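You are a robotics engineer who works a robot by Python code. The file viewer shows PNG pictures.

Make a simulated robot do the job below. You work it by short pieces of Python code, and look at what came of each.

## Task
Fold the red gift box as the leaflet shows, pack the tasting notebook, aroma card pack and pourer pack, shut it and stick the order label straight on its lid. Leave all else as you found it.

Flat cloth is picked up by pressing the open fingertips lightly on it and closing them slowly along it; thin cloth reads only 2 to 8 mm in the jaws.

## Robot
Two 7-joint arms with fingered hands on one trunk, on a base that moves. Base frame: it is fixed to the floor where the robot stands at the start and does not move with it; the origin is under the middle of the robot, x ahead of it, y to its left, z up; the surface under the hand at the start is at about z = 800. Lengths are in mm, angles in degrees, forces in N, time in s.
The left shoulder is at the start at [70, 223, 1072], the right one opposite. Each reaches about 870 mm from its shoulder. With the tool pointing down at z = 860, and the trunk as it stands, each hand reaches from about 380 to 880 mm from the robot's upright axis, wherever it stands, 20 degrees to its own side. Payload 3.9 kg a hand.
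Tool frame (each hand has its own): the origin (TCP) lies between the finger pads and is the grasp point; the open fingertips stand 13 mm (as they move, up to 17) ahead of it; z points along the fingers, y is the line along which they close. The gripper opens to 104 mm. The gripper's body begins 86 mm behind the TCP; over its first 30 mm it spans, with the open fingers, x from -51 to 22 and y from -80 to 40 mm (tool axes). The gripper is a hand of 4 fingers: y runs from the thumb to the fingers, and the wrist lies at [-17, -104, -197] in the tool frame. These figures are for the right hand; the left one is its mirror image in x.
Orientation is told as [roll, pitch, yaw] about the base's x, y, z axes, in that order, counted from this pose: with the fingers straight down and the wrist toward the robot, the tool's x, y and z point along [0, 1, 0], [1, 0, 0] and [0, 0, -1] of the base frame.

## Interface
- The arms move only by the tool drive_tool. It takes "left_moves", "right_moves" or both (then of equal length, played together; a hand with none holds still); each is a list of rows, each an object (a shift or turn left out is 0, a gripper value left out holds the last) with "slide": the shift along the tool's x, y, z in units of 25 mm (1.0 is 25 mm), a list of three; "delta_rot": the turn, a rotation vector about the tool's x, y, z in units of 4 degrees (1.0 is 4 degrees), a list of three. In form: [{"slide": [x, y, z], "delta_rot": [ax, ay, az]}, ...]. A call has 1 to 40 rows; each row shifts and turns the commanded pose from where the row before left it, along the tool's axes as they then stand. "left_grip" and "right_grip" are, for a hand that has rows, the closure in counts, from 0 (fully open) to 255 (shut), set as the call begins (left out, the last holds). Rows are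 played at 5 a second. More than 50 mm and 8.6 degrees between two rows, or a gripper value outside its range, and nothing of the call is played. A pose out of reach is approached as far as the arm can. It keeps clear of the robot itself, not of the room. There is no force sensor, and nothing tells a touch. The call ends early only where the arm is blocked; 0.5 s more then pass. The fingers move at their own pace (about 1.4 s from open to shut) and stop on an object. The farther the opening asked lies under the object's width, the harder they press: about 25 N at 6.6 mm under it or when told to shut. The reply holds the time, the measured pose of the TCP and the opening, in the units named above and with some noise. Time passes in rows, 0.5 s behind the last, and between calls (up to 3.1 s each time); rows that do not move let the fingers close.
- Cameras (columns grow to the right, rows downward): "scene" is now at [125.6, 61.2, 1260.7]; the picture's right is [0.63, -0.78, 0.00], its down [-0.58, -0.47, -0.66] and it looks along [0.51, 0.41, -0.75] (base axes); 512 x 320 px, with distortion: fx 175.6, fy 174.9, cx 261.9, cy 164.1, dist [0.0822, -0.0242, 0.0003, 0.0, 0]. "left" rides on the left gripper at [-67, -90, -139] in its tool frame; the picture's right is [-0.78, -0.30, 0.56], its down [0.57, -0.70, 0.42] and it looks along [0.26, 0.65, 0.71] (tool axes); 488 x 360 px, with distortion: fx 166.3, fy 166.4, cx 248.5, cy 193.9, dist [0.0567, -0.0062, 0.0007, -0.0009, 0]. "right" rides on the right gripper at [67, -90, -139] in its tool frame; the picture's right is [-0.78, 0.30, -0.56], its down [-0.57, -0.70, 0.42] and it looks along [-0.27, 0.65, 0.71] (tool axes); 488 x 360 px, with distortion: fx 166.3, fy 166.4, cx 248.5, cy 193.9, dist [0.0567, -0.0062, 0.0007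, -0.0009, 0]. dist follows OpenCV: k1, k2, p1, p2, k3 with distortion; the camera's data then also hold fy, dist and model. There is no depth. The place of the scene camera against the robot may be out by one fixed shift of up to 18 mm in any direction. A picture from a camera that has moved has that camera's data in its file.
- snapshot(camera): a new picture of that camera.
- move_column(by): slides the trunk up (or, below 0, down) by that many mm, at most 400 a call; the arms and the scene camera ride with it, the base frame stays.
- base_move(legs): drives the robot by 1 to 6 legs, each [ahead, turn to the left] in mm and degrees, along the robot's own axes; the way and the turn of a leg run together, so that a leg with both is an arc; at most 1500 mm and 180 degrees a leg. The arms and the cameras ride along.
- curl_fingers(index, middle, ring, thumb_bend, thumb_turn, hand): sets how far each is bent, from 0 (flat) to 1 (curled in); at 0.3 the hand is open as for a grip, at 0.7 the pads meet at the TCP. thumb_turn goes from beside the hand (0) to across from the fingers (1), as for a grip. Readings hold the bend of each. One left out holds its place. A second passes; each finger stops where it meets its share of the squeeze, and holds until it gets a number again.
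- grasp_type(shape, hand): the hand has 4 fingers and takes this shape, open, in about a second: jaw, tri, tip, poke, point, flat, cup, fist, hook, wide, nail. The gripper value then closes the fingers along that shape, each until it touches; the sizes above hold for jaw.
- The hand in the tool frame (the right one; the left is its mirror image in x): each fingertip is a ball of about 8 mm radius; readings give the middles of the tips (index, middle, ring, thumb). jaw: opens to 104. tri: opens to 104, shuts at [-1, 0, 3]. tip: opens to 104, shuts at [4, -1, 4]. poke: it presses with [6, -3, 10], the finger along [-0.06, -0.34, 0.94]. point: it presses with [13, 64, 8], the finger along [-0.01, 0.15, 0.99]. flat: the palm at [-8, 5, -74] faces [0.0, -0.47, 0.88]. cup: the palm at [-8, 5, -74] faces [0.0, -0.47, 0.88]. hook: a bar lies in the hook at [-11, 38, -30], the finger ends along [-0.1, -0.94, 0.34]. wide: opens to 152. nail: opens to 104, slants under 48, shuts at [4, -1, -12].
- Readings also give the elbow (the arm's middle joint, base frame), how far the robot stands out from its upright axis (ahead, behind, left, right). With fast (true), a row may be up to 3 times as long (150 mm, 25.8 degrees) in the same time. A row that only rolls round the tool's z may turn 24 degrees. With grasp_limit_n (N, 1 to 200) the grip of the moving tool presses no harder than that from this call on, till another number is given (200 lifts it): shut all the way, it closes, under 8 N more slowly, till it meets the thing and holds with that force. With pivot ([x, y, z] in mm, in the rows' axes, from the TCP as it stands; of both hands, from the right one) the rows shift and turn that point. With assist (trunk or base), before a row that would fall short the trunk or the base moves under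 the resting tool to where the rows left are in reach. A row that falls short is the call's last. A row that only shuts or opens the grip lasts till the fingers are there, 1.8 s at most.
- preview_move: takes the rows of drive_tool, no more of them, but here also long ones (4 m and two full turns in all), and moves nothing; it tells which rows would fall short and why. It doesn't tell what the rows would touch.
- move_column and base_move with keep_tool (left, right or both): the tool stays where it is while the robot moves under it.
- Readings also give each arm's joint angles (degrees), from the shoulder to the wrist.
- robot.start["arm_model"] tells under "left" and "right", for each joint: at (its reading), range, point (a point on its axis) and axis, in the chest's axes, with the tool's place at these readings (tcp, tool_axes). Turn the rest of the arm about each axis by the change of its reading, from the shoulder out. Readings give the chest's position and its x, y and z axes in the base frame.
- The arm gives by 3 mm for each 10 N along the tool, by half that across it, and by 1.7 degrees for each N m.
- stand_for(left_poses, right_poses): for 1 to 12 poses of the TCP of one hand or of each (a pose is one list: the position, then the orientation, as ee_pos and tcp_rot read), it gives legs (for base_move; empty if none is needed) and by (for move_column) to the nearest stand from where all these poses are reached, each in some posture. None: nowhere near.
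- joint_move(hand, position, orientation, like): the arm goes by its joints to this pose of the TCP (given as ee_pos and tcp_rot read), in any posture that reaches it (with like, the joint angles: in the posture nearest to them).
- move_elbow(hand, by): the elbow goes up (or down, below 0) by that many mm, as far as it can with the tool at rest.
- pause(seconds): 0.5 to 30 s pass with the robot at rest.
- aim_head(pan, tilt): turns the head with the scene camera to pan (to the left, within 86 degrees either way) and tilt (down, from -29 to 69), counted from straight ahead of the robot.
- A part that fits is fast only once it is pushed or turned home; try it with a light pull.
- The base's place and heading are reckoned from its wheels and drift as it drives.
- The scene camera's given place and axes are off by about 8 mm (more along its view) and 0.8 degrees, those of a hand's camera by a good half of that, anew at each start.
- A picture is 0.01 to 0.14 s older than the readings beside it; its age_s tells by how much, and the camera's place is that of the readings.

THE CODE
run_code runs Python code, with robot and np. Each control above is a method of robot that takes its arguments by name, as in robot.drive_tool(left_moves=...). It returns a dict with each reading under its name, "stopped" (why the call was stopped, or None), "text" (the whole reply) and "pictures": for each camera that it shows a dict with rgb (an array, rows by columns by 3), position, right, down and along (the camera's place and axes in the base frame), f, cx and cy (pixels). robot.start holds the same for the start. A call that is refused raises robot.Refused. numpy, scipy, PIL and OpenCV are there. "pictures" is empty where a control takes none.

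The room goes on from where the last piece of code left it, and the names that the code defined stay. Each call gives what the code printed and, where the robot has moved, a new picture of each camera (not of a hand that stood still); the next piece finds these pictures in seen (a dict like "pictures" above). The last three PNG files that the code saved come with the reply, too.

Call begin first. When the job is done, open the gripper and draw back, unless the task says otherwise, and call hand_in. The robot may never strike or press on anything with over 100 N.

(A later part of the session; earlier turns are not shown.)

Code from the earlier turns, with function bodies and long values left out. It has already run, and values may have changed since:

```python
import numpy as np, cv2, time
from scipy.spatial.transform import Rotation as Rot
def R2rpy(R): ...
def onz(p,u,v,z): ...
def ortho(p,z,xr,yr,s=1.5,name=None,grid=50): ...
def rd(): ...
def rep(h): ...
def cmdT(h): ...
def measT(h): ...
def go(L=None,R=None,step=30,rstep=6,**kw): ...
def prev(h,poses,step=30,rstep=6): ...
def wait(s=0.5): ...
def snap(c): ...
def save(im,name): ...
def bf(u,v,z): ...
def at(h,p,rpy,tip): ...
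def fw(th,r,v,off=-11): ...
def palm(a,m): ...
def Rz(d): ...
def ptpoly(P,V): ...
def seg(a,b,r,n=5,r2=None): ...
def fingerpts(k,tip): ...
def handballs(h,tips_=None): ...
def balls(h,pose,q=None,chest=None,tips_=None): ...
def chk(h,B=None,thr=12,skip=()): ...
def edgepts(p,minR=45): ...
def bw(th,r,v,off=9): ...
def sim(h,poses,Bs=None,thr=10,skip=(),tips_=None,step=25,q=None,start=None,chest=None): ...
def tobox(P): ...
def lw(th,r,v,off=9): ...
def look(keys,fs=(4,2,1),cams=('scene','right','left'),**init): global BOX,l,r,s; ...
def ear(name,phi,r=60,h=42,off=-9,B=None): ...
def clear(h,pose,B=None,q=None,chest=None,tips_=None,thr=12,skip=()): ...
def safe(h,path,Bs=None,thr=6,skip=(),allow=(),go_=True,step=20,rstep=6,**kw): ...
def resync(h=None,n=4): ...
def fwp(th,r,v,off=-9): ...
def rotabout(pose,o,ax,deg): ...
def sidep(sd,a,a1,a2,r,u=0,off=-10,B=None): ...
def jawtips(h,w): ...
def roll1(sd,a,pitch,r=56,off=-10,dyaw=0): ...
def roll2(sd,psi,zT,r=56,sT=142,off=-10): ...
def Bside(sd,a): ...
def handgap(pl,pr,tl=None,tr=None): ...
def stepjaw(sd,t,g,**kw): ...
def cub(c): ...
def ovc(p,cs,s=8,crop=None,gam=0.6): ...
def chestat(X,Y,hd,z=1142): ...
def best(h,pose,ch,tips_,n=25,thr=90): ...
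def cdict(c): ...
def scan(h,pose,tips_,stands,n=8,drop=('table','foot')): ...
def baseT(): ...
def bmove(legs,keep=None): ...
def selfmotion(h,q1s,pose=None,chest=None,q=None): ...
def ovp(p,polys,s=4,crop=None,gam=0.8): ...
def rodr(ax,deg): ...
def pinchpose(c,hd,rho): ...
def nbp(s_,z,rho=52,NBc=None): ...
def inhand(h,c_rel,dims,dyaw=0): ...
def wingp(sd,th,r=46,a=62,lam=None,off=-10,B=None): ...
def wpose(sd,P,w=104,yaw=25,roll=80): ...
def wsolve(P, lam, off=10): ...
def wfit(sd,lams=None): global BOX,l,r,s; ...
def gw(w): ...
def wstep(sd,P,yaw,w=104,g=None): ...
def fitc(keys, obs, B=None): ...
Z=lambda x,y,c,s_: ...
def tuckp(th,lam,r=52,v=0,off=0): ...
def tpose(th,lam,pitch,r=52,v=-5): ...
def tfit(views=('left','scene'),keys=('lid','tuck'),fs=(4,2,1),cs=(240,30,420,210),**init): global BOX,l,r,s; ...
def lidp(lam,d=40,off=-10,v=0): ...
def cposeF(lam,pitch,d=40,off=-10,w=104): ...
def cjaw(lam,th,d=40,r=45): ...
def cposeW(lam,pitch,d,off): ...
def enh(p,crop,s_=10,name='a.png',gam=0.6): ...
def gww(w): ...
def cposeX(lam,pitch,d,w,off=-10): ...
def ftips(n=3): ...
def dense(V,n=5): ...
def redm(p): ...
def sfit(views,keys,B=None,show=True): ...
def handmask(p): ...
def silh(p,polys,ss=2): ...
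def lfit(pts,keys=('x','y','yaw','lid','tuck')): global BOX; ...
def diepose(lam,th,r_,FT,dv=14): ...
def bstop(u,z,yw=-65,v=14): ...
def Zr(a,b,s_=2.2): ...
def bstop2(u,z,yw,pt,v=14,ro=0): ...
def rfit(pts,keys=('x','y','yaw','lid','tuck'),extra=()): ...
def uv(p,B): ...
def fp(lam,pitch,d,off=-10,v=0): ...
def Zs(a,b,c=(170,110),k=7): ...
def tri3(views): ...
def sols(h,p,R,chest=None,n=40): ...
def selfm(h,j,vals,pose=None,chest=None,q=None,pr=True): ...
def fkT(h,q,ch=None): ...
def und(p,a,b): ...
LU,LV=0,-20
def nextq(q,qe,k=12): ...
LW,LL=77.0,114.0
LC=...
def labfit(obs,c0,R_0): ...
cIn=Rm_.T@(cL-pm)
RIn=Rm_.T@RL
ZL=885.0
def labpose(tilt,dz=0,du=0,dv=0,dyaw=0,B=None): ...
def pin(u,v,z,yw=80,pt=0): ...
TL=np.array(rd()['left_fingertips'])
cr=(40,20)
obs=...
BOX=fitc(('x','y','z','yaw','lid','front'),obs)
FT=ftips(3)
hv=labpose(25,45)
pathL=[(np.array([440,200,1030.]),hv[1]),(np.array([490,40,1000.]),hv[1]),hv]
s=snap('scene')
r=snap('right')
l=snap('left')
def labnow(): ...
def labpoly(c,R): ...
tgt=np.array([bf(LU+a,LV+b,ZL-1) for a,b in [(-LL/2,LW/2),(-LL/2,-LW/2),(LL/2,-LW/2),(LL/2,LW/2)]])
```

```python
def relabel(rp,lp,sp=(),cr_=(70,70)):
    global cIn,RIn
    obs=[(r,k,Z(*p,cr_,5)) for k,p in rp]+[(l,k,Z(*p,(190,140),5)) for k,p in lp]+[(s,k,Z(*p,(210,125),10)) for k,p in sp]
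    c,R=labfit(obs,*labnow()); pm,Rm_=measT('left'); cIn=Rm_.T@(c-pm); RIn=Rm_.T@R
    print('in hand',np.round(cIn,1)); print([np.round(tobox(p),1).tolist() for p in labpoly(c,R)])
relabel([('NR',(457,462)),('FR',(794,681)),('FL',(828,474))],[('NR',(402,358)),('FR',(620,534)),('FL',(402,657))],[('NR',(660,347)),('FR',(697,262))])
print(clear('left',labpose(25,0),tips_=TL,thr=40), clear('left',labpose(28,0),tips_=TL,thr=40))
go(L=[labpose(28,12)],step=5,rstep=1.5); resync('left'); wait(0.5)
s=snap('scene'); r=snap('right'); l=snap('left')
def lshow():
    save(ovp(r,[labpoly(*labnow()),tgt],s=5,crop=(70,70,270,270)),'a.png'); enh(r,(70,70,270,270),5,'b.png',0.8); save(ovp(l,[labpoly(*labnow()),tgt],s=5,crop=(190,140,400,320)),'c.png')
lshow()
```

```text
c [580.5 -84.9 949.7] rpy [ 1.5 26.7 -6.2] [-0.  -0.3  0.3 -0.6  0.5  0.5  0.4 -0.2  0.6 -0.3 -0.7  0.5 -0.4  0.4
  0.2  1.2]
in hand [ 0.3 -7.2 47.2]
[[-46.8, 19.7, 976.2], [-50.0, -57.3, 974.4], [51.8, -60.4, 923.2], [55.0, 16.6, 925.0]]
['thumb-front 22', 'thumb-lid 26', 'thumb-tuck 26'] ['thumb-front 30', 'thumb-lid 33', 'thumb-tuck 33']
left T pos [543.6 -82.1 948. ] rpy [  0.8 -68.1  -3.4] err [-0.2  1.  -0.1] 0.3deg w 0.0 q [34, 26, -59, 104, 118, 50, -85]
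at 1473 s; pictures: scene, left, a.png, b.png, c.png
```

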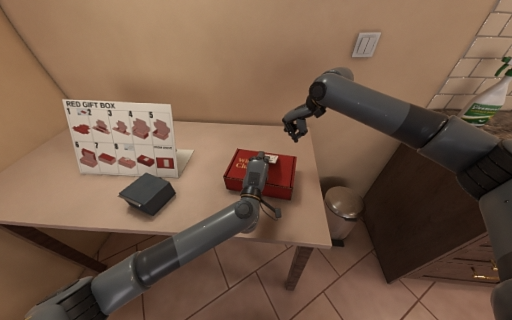

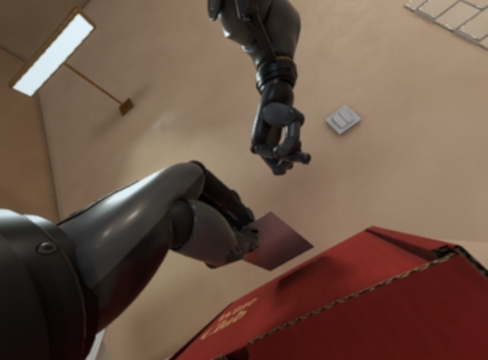

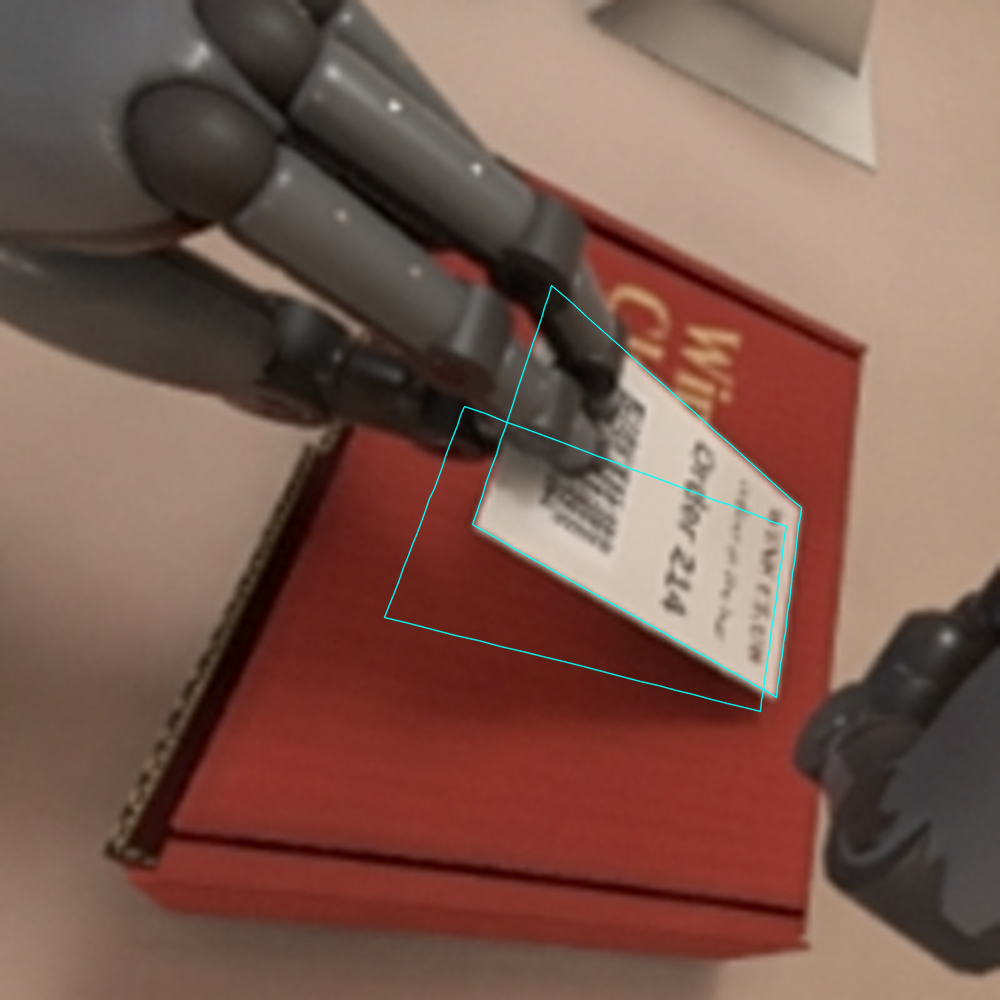

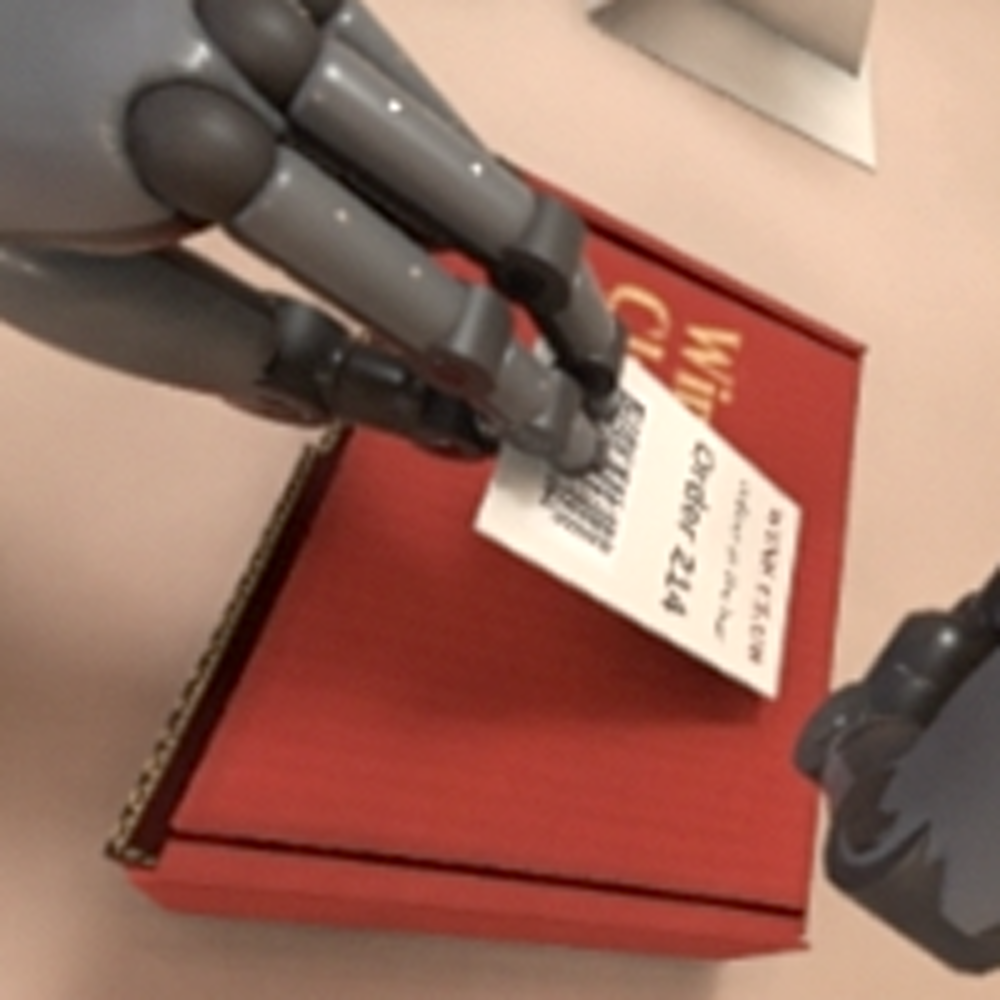

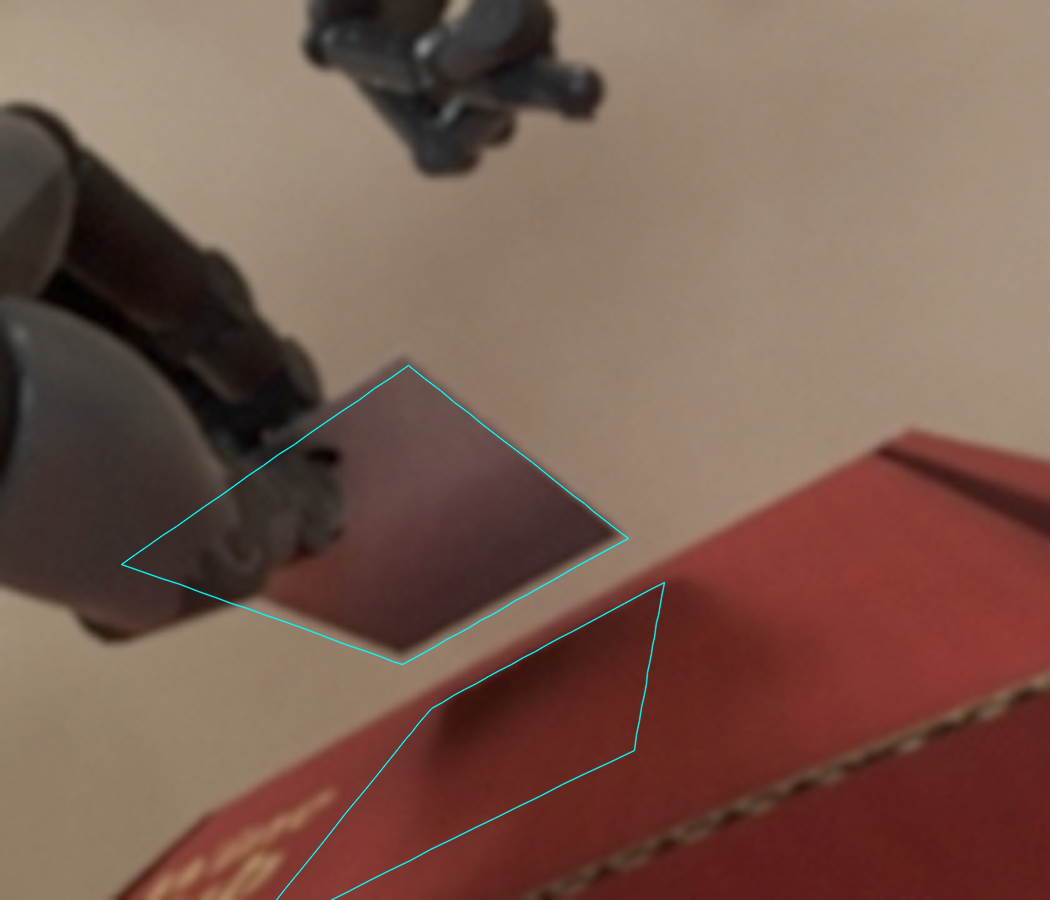

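```python
go(L=[labpose(27.5,5),labpose(27,-2)],step=2,rstep=1); wait(0.5); rep('left')
s=snap('scene'); r=snap('right'); l=snap('left'); lshow()
```

```text
left T pos [543.1 -83.8 931.4] rpy [ -0.2 -68.7  -2.6] err [ 0.2 -0.7 -1.1] 0.3deg w 0.0 q [33, 25, -60, 101, 114, 51, -82]
left T pos [543.2 -83.9 931.6] rpy [ -0.2 -68.7  -2.6] err [ 0.3 -0.8 -0.9] 0.3deg w 0.0 q [33, 25, -60, 101, 114, 51, -82]
at 1476 s; pictures: scene, left, a.png, b.png, c.png
```

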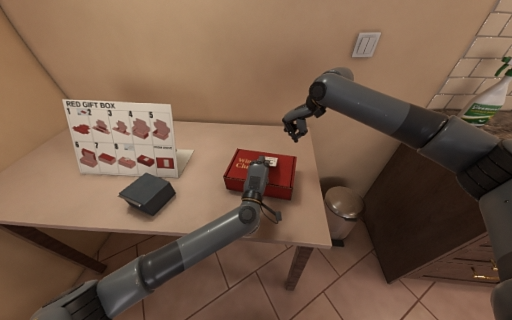

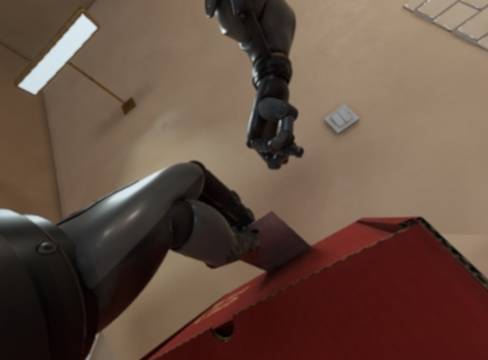

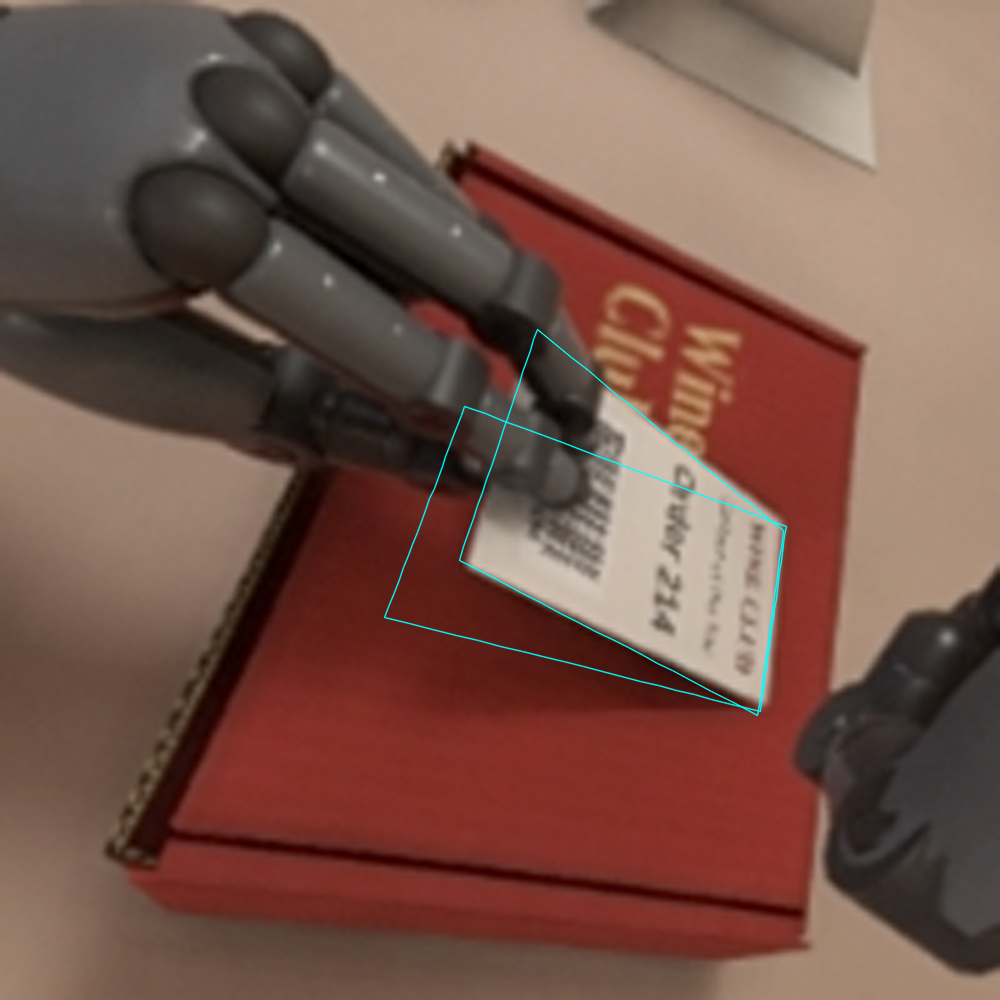

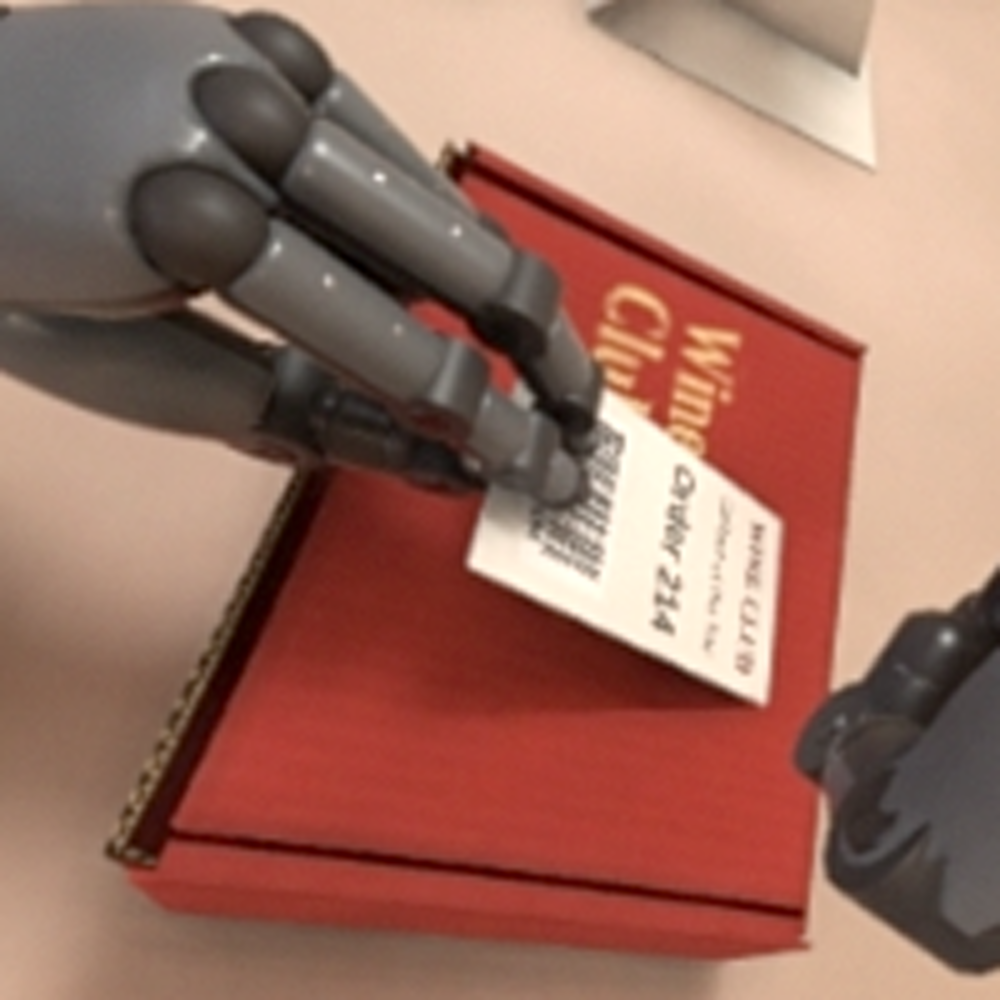

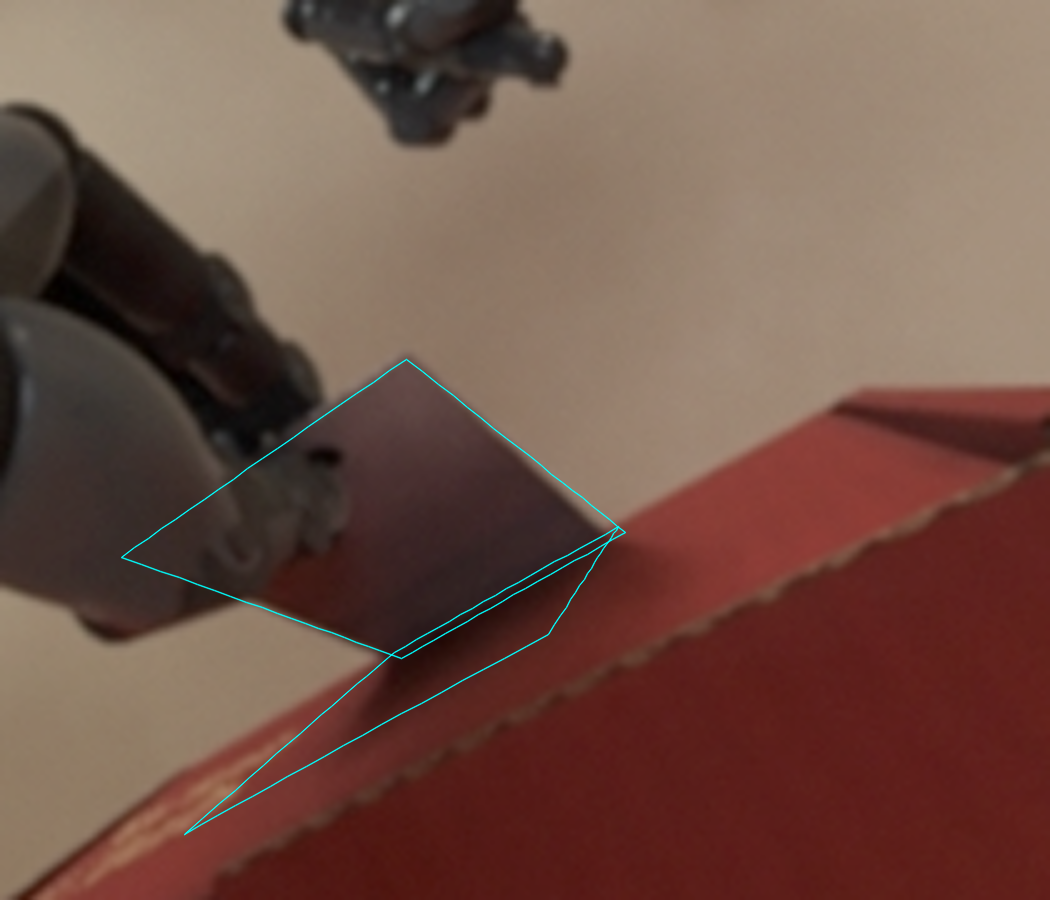

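```python
def faredge(fr,fl,cr_=(70,70),z=885):
    A=tobox(onz(r,*Z(*fr,cr_,5),z)); B=tobox(onz(r,*Z(*fl,cr_,5),z)); d=B-A
    print(np.round(A,1),np.round(B,1),'len %.1f yaw %.1f'%(np.linalg.norm(d),np.degrees(np.arctan2(-d[0],d[1]))))
faredge((768,706),(785,520))
pc,Rc=cmdT('left'); print(np.round(tobox(pc),1))
Rh0=Rc.copy(); vax=bf(0,1,0)-bf(0,0,0)
ub=tobox(pc); rad=np.hypot(57-ub[0],ub[2]-885); a0=np.degrees(np.arctan2(ub[2]-885,57-ub[0])); print(rad,a0)
def arc(a,dp,rr=0,dv=0): 
    return bf(57-(rad+rr)*np.cos(np.radians(a)),ub[1]+dv,885+(rad+rr)*np.sin(np.radians(a))), Rot.from_rotvec(np.radians(dp)*vax).as_matrix()@Rh0
for a,dp in [(22,1),(18,3)]: print(np.round(R2rpy(arc(a,dp)[1])),clear('left',arc(a,dp),tips_=TL,thr=25))
go(L=[arc(24,0.5),arc(21,1.5)],step=1.5,rstep=1); wait(0.5)
s=snap('scene'); r=snap('right'); l=snap('left'); lshow()
```

```text
[ 59.1 -56.2 885. ] [ 55.8  20.4 885. ] len 76.7 yaw 2.5
[-35.2 -21.5 932.5]
103.71639214704685 27.256816538354414
[  0. -68.  -3.] ['thumb-front 18', 'thumb-lid 22', 'thumb-tuck 22']
[  0. -66.  -3.] ['thumb-front 13', 'thumb-lid 16', 'thumb-tuck 16']
left T pos [539.1 -83.9 921.5] rpy [  0.6 -67.5  -3.3] err [ 0.8 -1.1 -0.7] 0.2deg w 0.0 q [33, 25, -61, 101, 114, 51, -82]
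at 1479 s; pictures: scene, left, a.png, b.png, c.png
```

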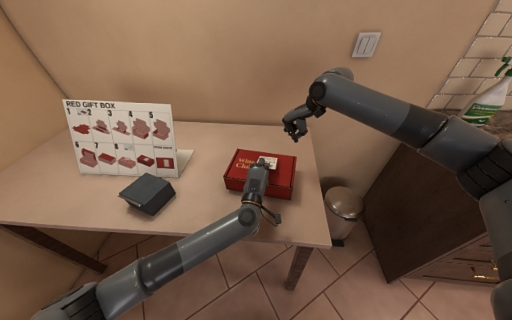

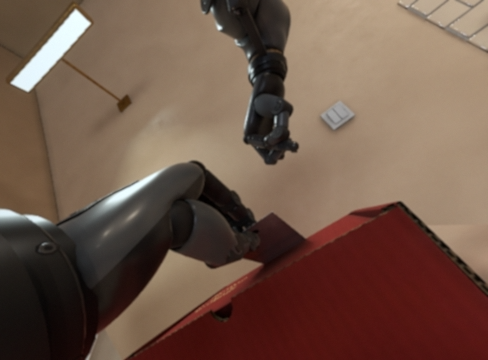

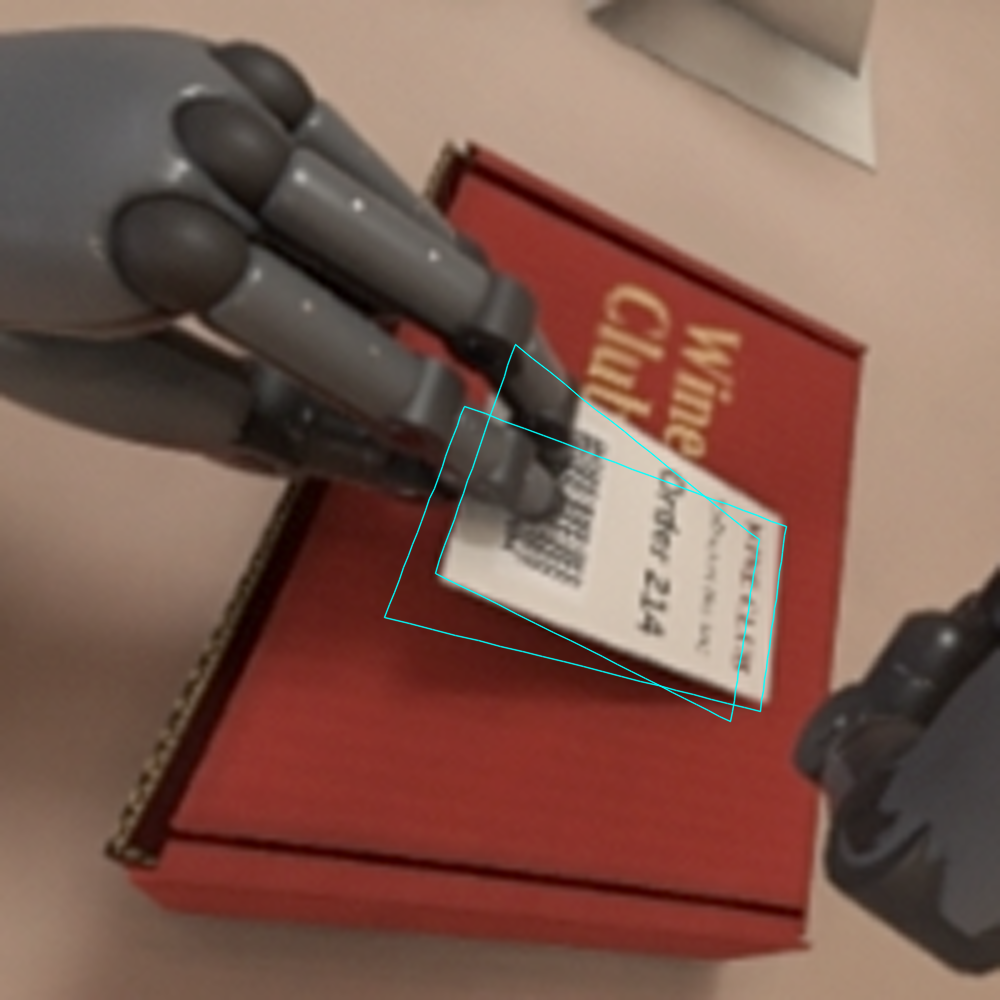

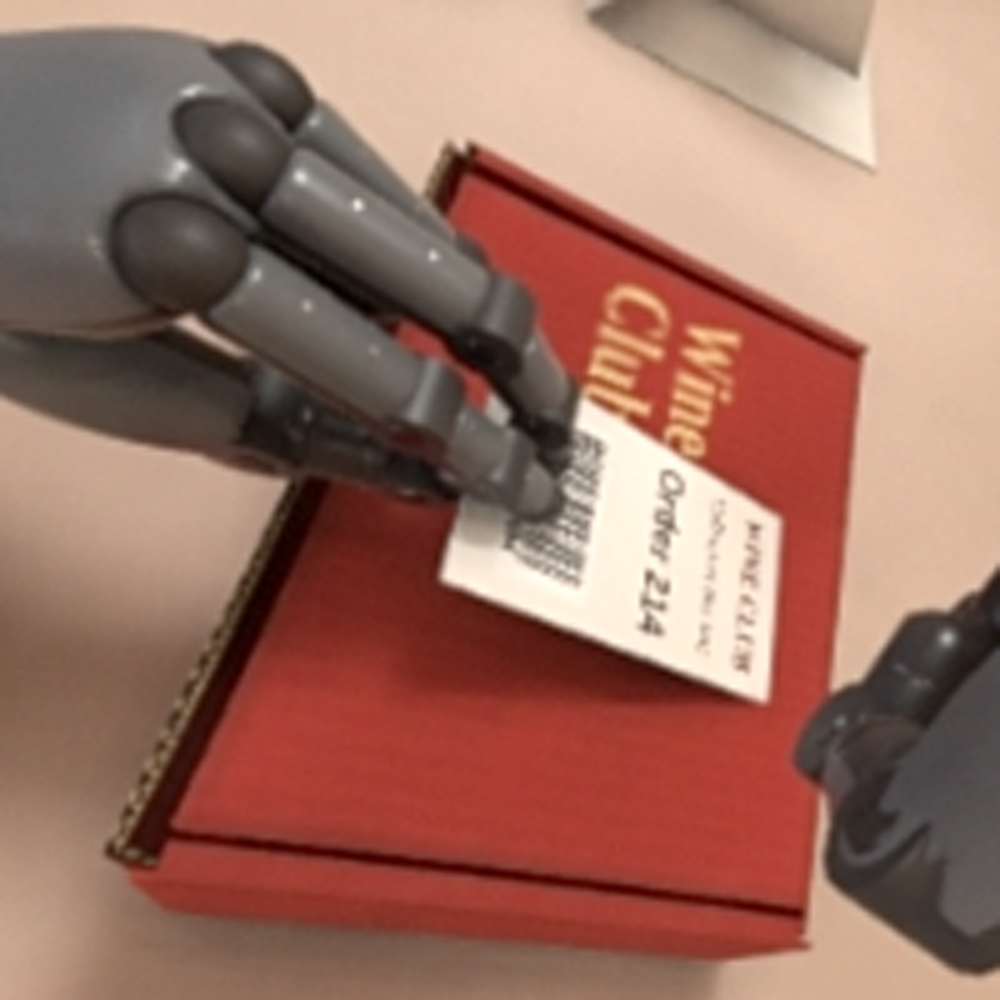

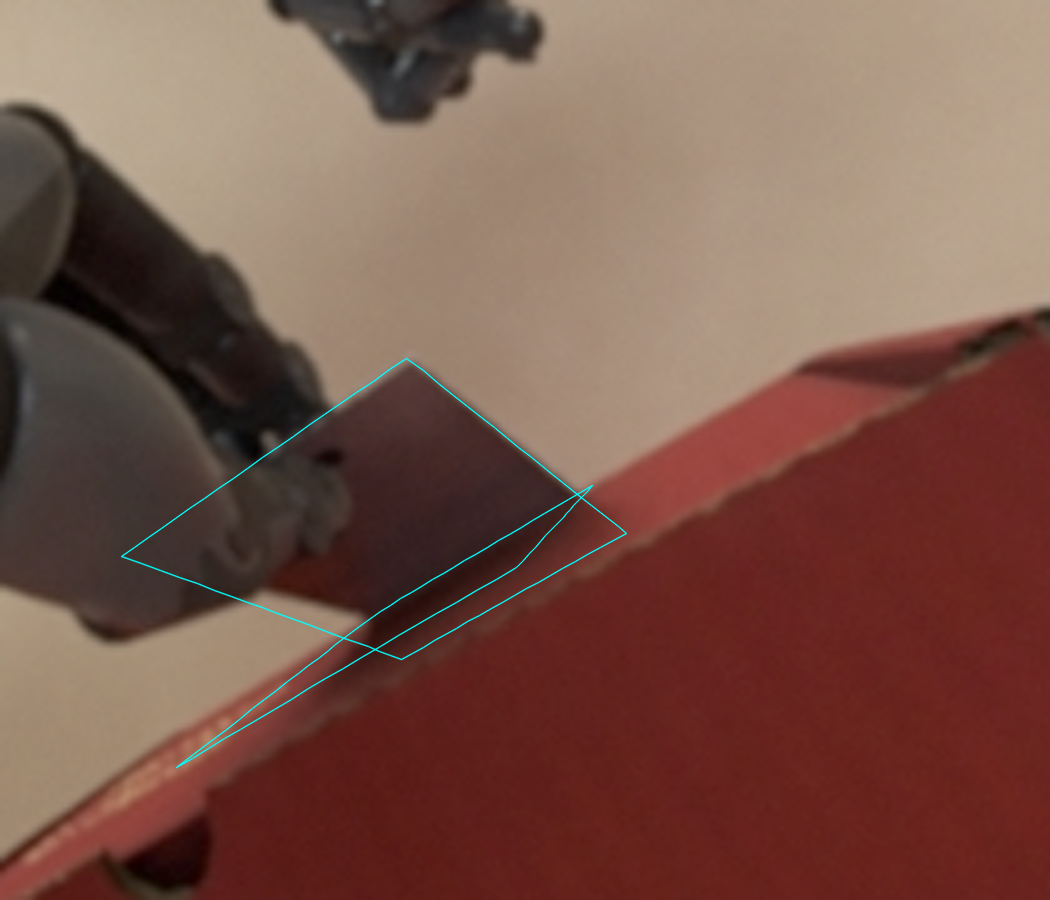

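```python
faredge((769,703),(784,517))
pc,Rc=cmdT('left')
Rz_=Rot.from_euler('z',-2.5,degrees=True).as_matrix()
piv=bf(-20,-20,pc[2])
go(L=[(piv+Rz_@(pc-piv),Rz_@Rc)],step=1.5,rstep=0.6); wait(0.5)
s=snap('scene'); r=snap('right'); l=snap('left')
save(ovp(r,[tgt],s=5,crop=(70,70,270,270)),'a.png'); enh(r,(70,70,270,270),5,'b.png',0.8)
ortho(r,885,(470,690),(-210,90),4,'c.png',grid=1000)
```

```text
[ 59.4 -55.  885. ] [ 55.2  21.6 885. ] len 76.7 yaw 3.1
left T pos [539.3 -83.2 921.7] rpy [  0.5 -67.3  -5.9] err [ 1.  -1.3 -0.5] 0.2deg w 0.0 q [34, 27, -61, 102, 115, 48, -80]
at 1481 s; pictures: scene, a.png, b.png, c.png
```

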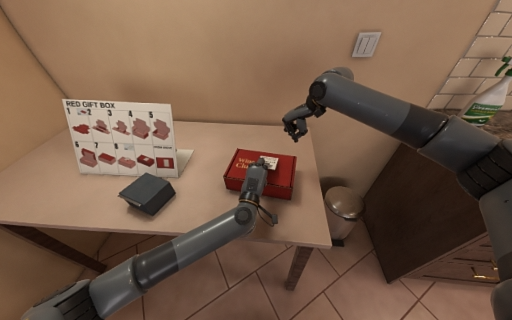

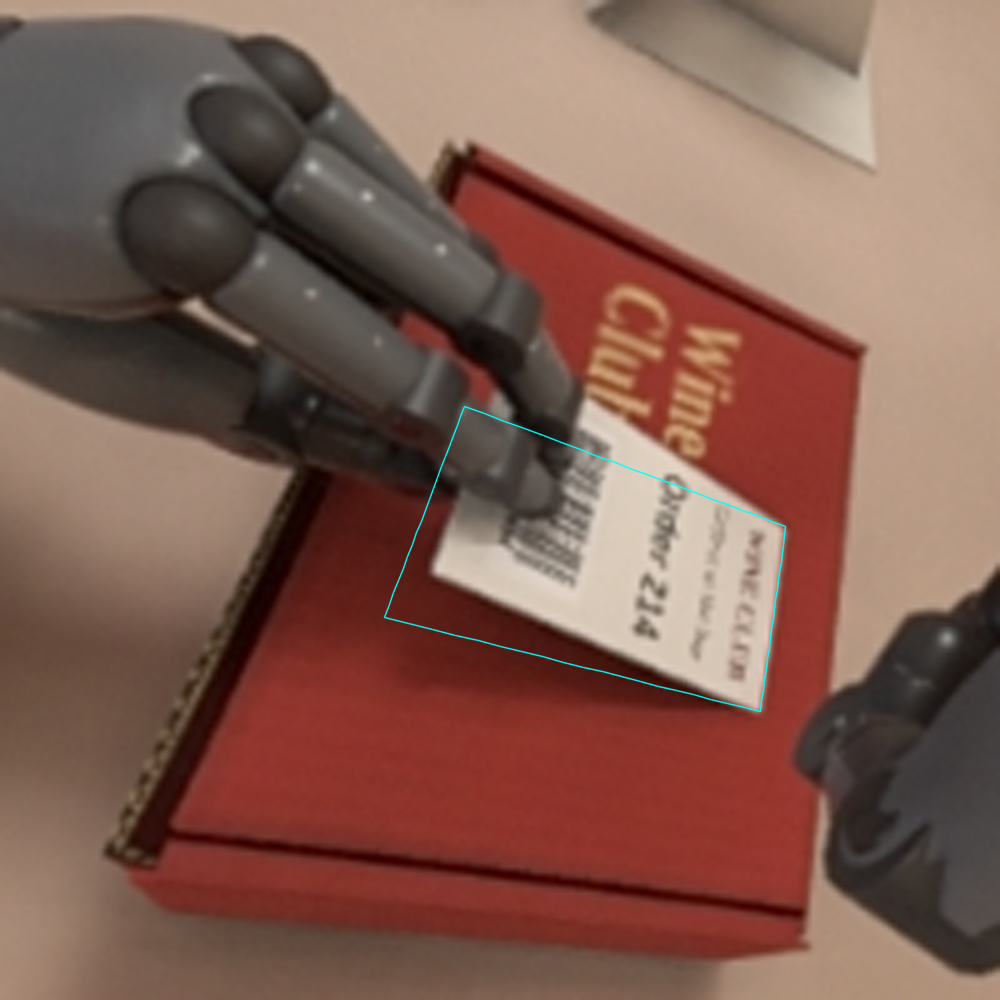

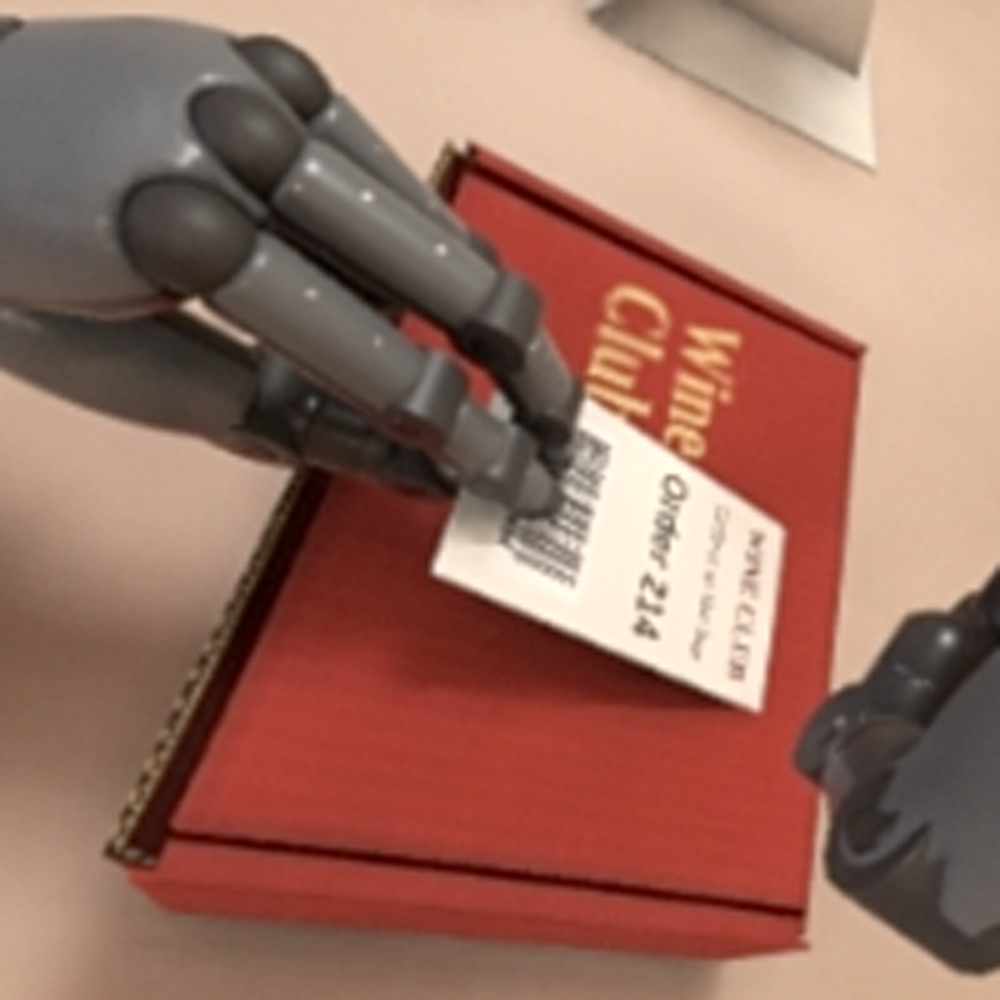

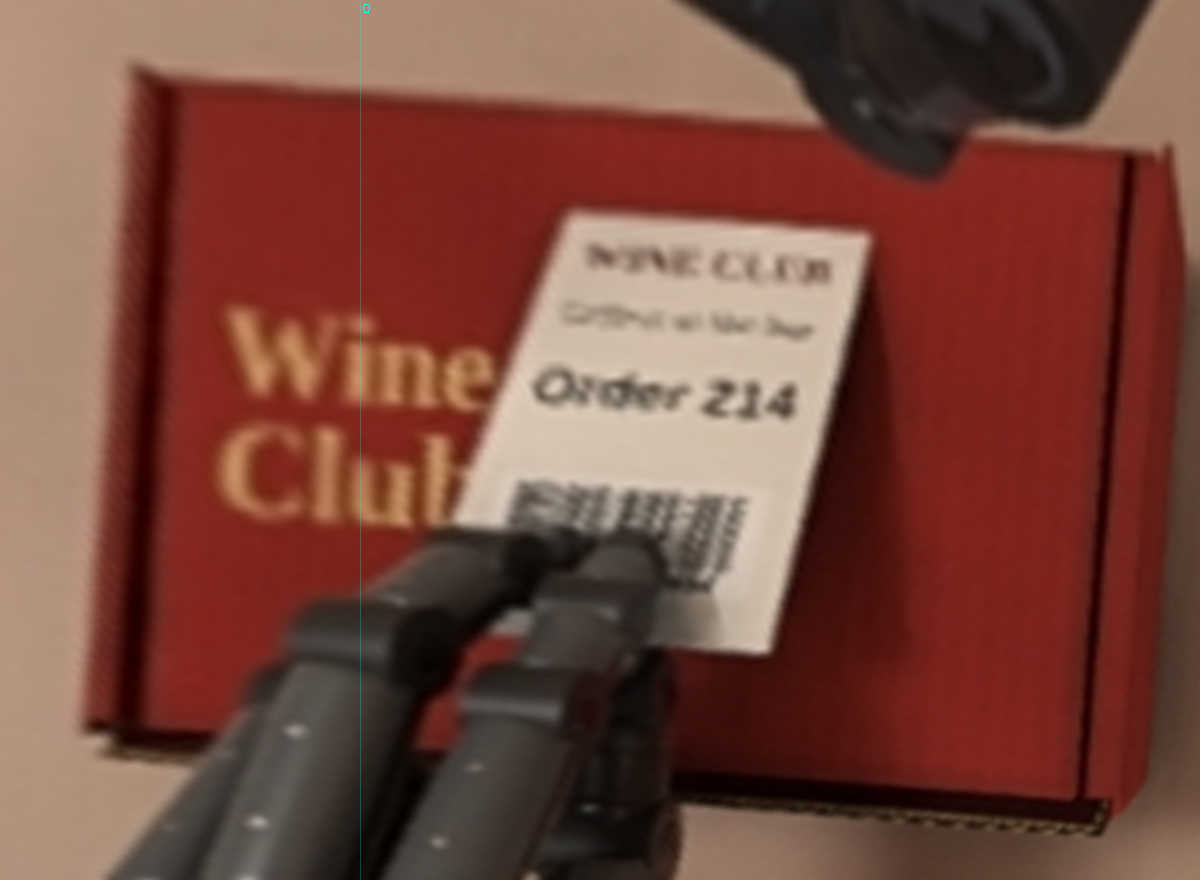

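```python
Rh0=Rot.from_rotvec(np.radians(-1.5)*vax).as_matrix()@cmdT('left')[1]; ub=np.array([ub[0],tobox(cmdT('left')[0])[1],ub[2]])
go(L=[arc(17.5,3)],step=1.5,rstep=1)
FT=ftips(2); print(np.round(FT,1))
def pin(u,v,z,yw=75,pt=-10): return at('right',bf(u,v,z),[0,pt,BOX['yaw']+yw],FT[0])
pR=[pin(52,-40,945),pin(50,-20,906)]
print([round(handgap(cmdT('left'),p,TL,FT)) for p in pR]); sim('right',pR,thr=20,tips_=FT); print(prev('right',pR))
go(R=pR[:1],step=12,rstep=3); go(R=pR[1:],step=6,rstep=3); resync('right')
s=snap('scene'); r=snap('right'); l=snap('left')
save(ovp(r,[tgt],s=4.5,crop=(80,90,310,310)),'a.png'); enh(l,(190,110,400,290),5,'b.png',0.6)
```

```text
left T pos [537.7 -82.2 914.8] rpy [  0.7 -65.8  -6.1] err [ 1.5 -0.5 -1.4] 0.3deg w 0.0 q [34, 27, -61, 102, 117, 48, -82]
[[  5.9 -13.7  -4. ]
 [-10.8  -4.  -46.1]
 [-29.7  -7.1 -54.5]
 [ 17.4   0.6 -34.8]]
[77, 60]
  0 [58, 50, -50, 80, 91, -50, -24] ikerr 0 elb [332, -450, 1119] {}
  1 [58, 45, -52, 76, 89, -47, -25] ikerr 0 elb [333, -431, 1103] {'f0-lid': 15}
every row is in reach
right fingertips at the last pose, as now bent (base frame): [[622.0, 120.0, 906.0], [639.0, 122.0, 949.0], [658.0, 118.0, 957.0], [610.0, 129.0, 939.0]]
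right T pos [638.7 -99.5 943.3] rpy [ -0.1 -10.   70.2] err [ 0.1 -2.6 -0.1] 0.4deg w 0.0 q [58, 51, -50, 82, 90, -50, -23]
right T pos [638.4 -76.9 905.6] rpy [ -0.1 -10.1  70.2] err [ 0.2 -0.1  1.2] 0.4deg w 0.0 q [57, 46, -53, 78, 88, -46, -24]
at 1489 s; pictures: scene, right, left, a.png, b.png
```

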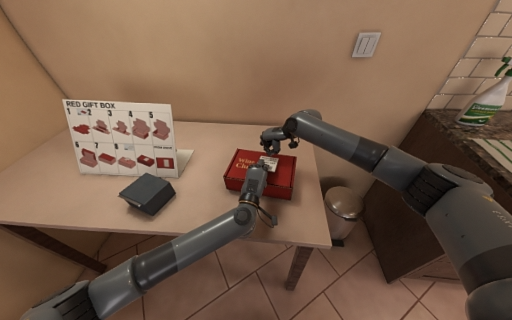

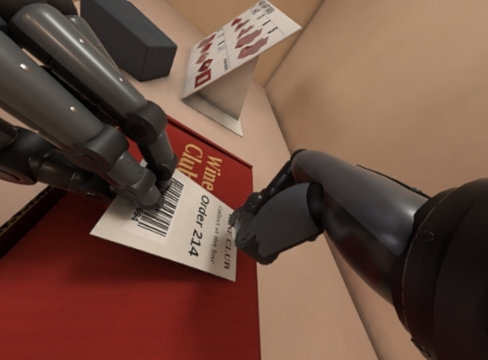

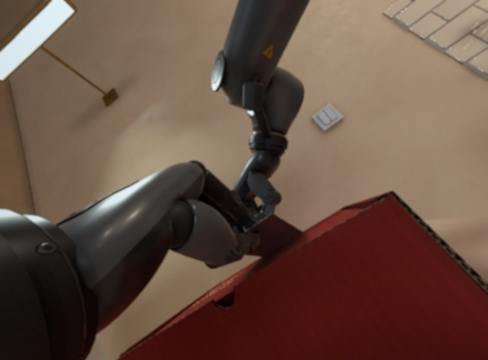

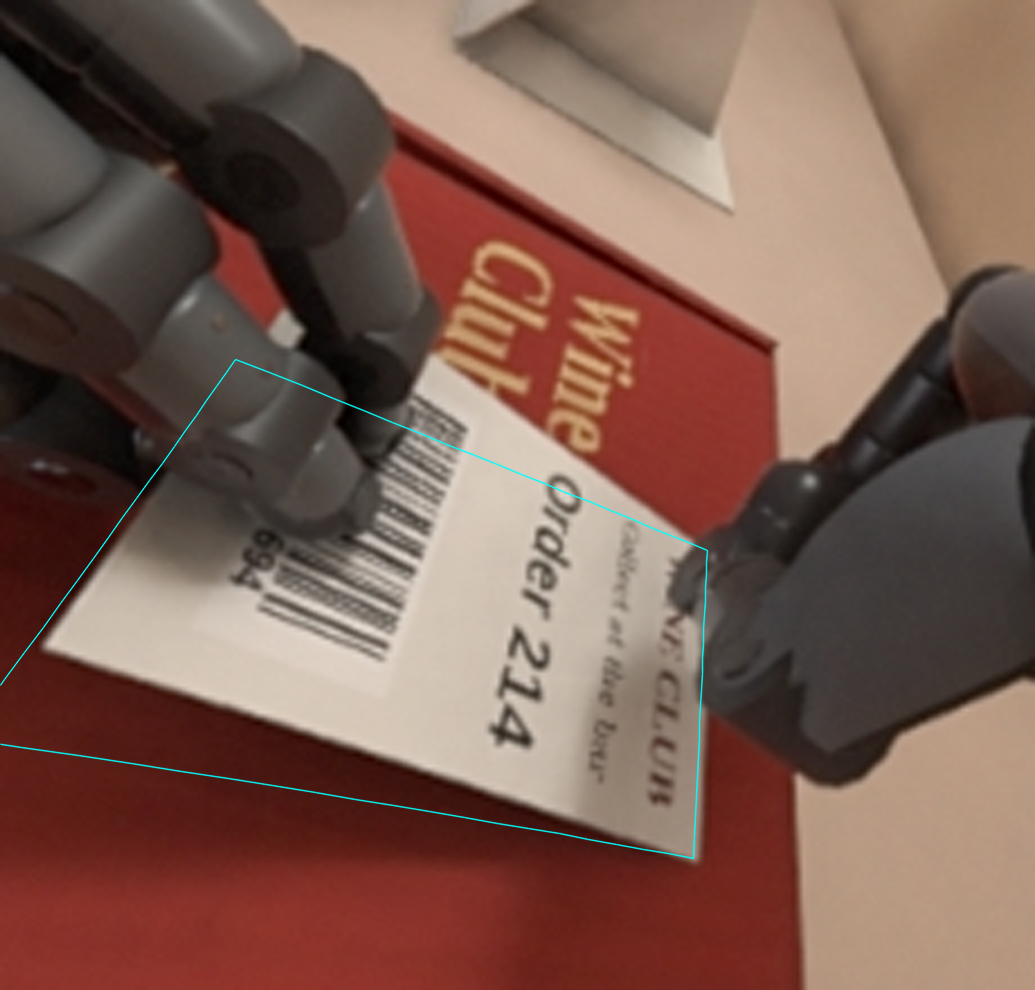

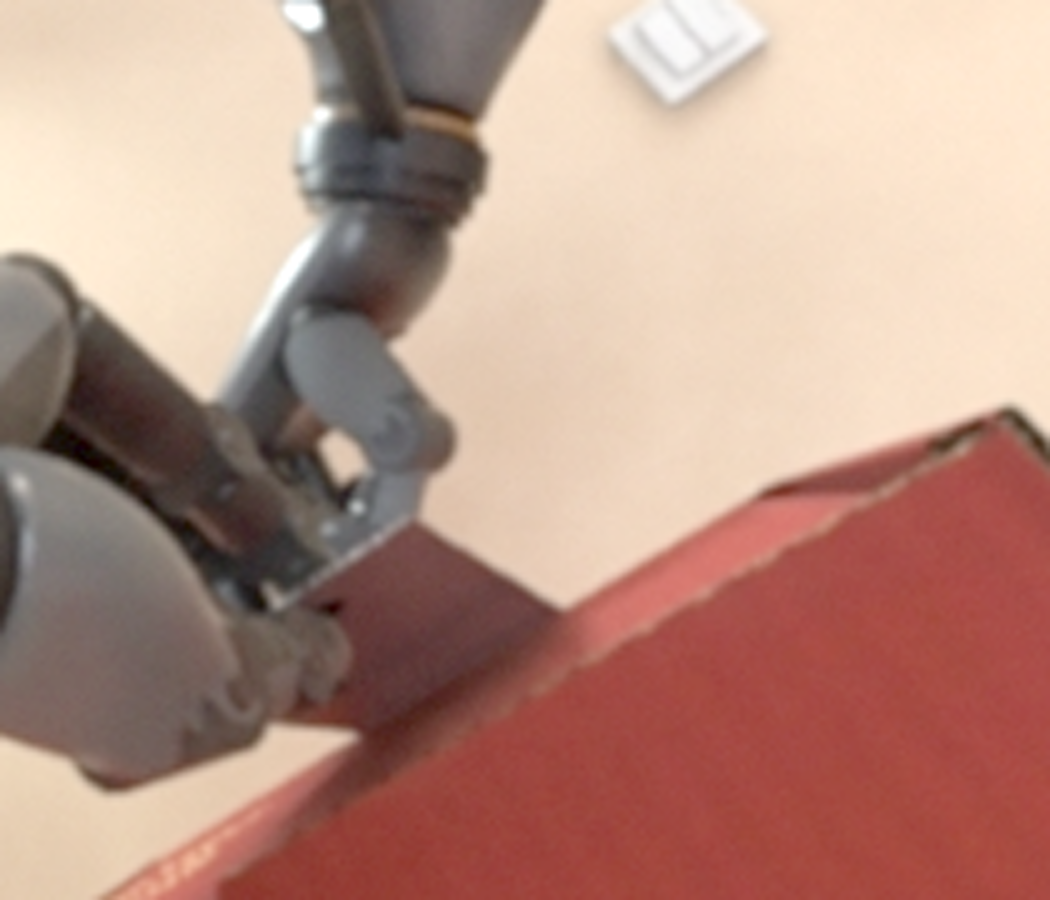

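```python
for z in (898,895.5,893.5):
    go(R=[pin(48,-20,z)],step=1.5,rstep=2,quiet=True); wait(0.5)
    pm,Rm_=measT('right'); f=np.array(rd()['right_fingertips'][0]); print(z,f,np.round(tobox(pm+Rm_@f),1),np.round(pm-cmdT('right')[0],1),rd()['right_bend'][0], rd()['left_fingertips'][3])
s=snap('scene'); r=snap('right'); l=snap('left')
save(ovp(r,[tgt],s=4.5,crop=(70,90,300,310)),'a.png'); enh(s,(230,125,310,195),12,'b.png',0.7)
```

```text
898 [  5.9 -13.7  -4. ] [ 46.6 -21.3 896.8] [-1.4 -1.1 -1.2] 0.76 [0.1, -7.9, 2.9]
895.5 [  6.2 -12.8  -3.1] [ 48.2 -20.5 895.1] [ 0.1 -1.6  0.4] 0.75 [0.1, -7.9, 2.9]
893.5 [  6.  -10.3  -1.9] [ 48.5 -17.5 895.9] [-0.5 -1.1  4. ] 0.74 [0.1, -7.9, 2.9]
at 1495 s; pictures: scene, right, a.png, b.png
```

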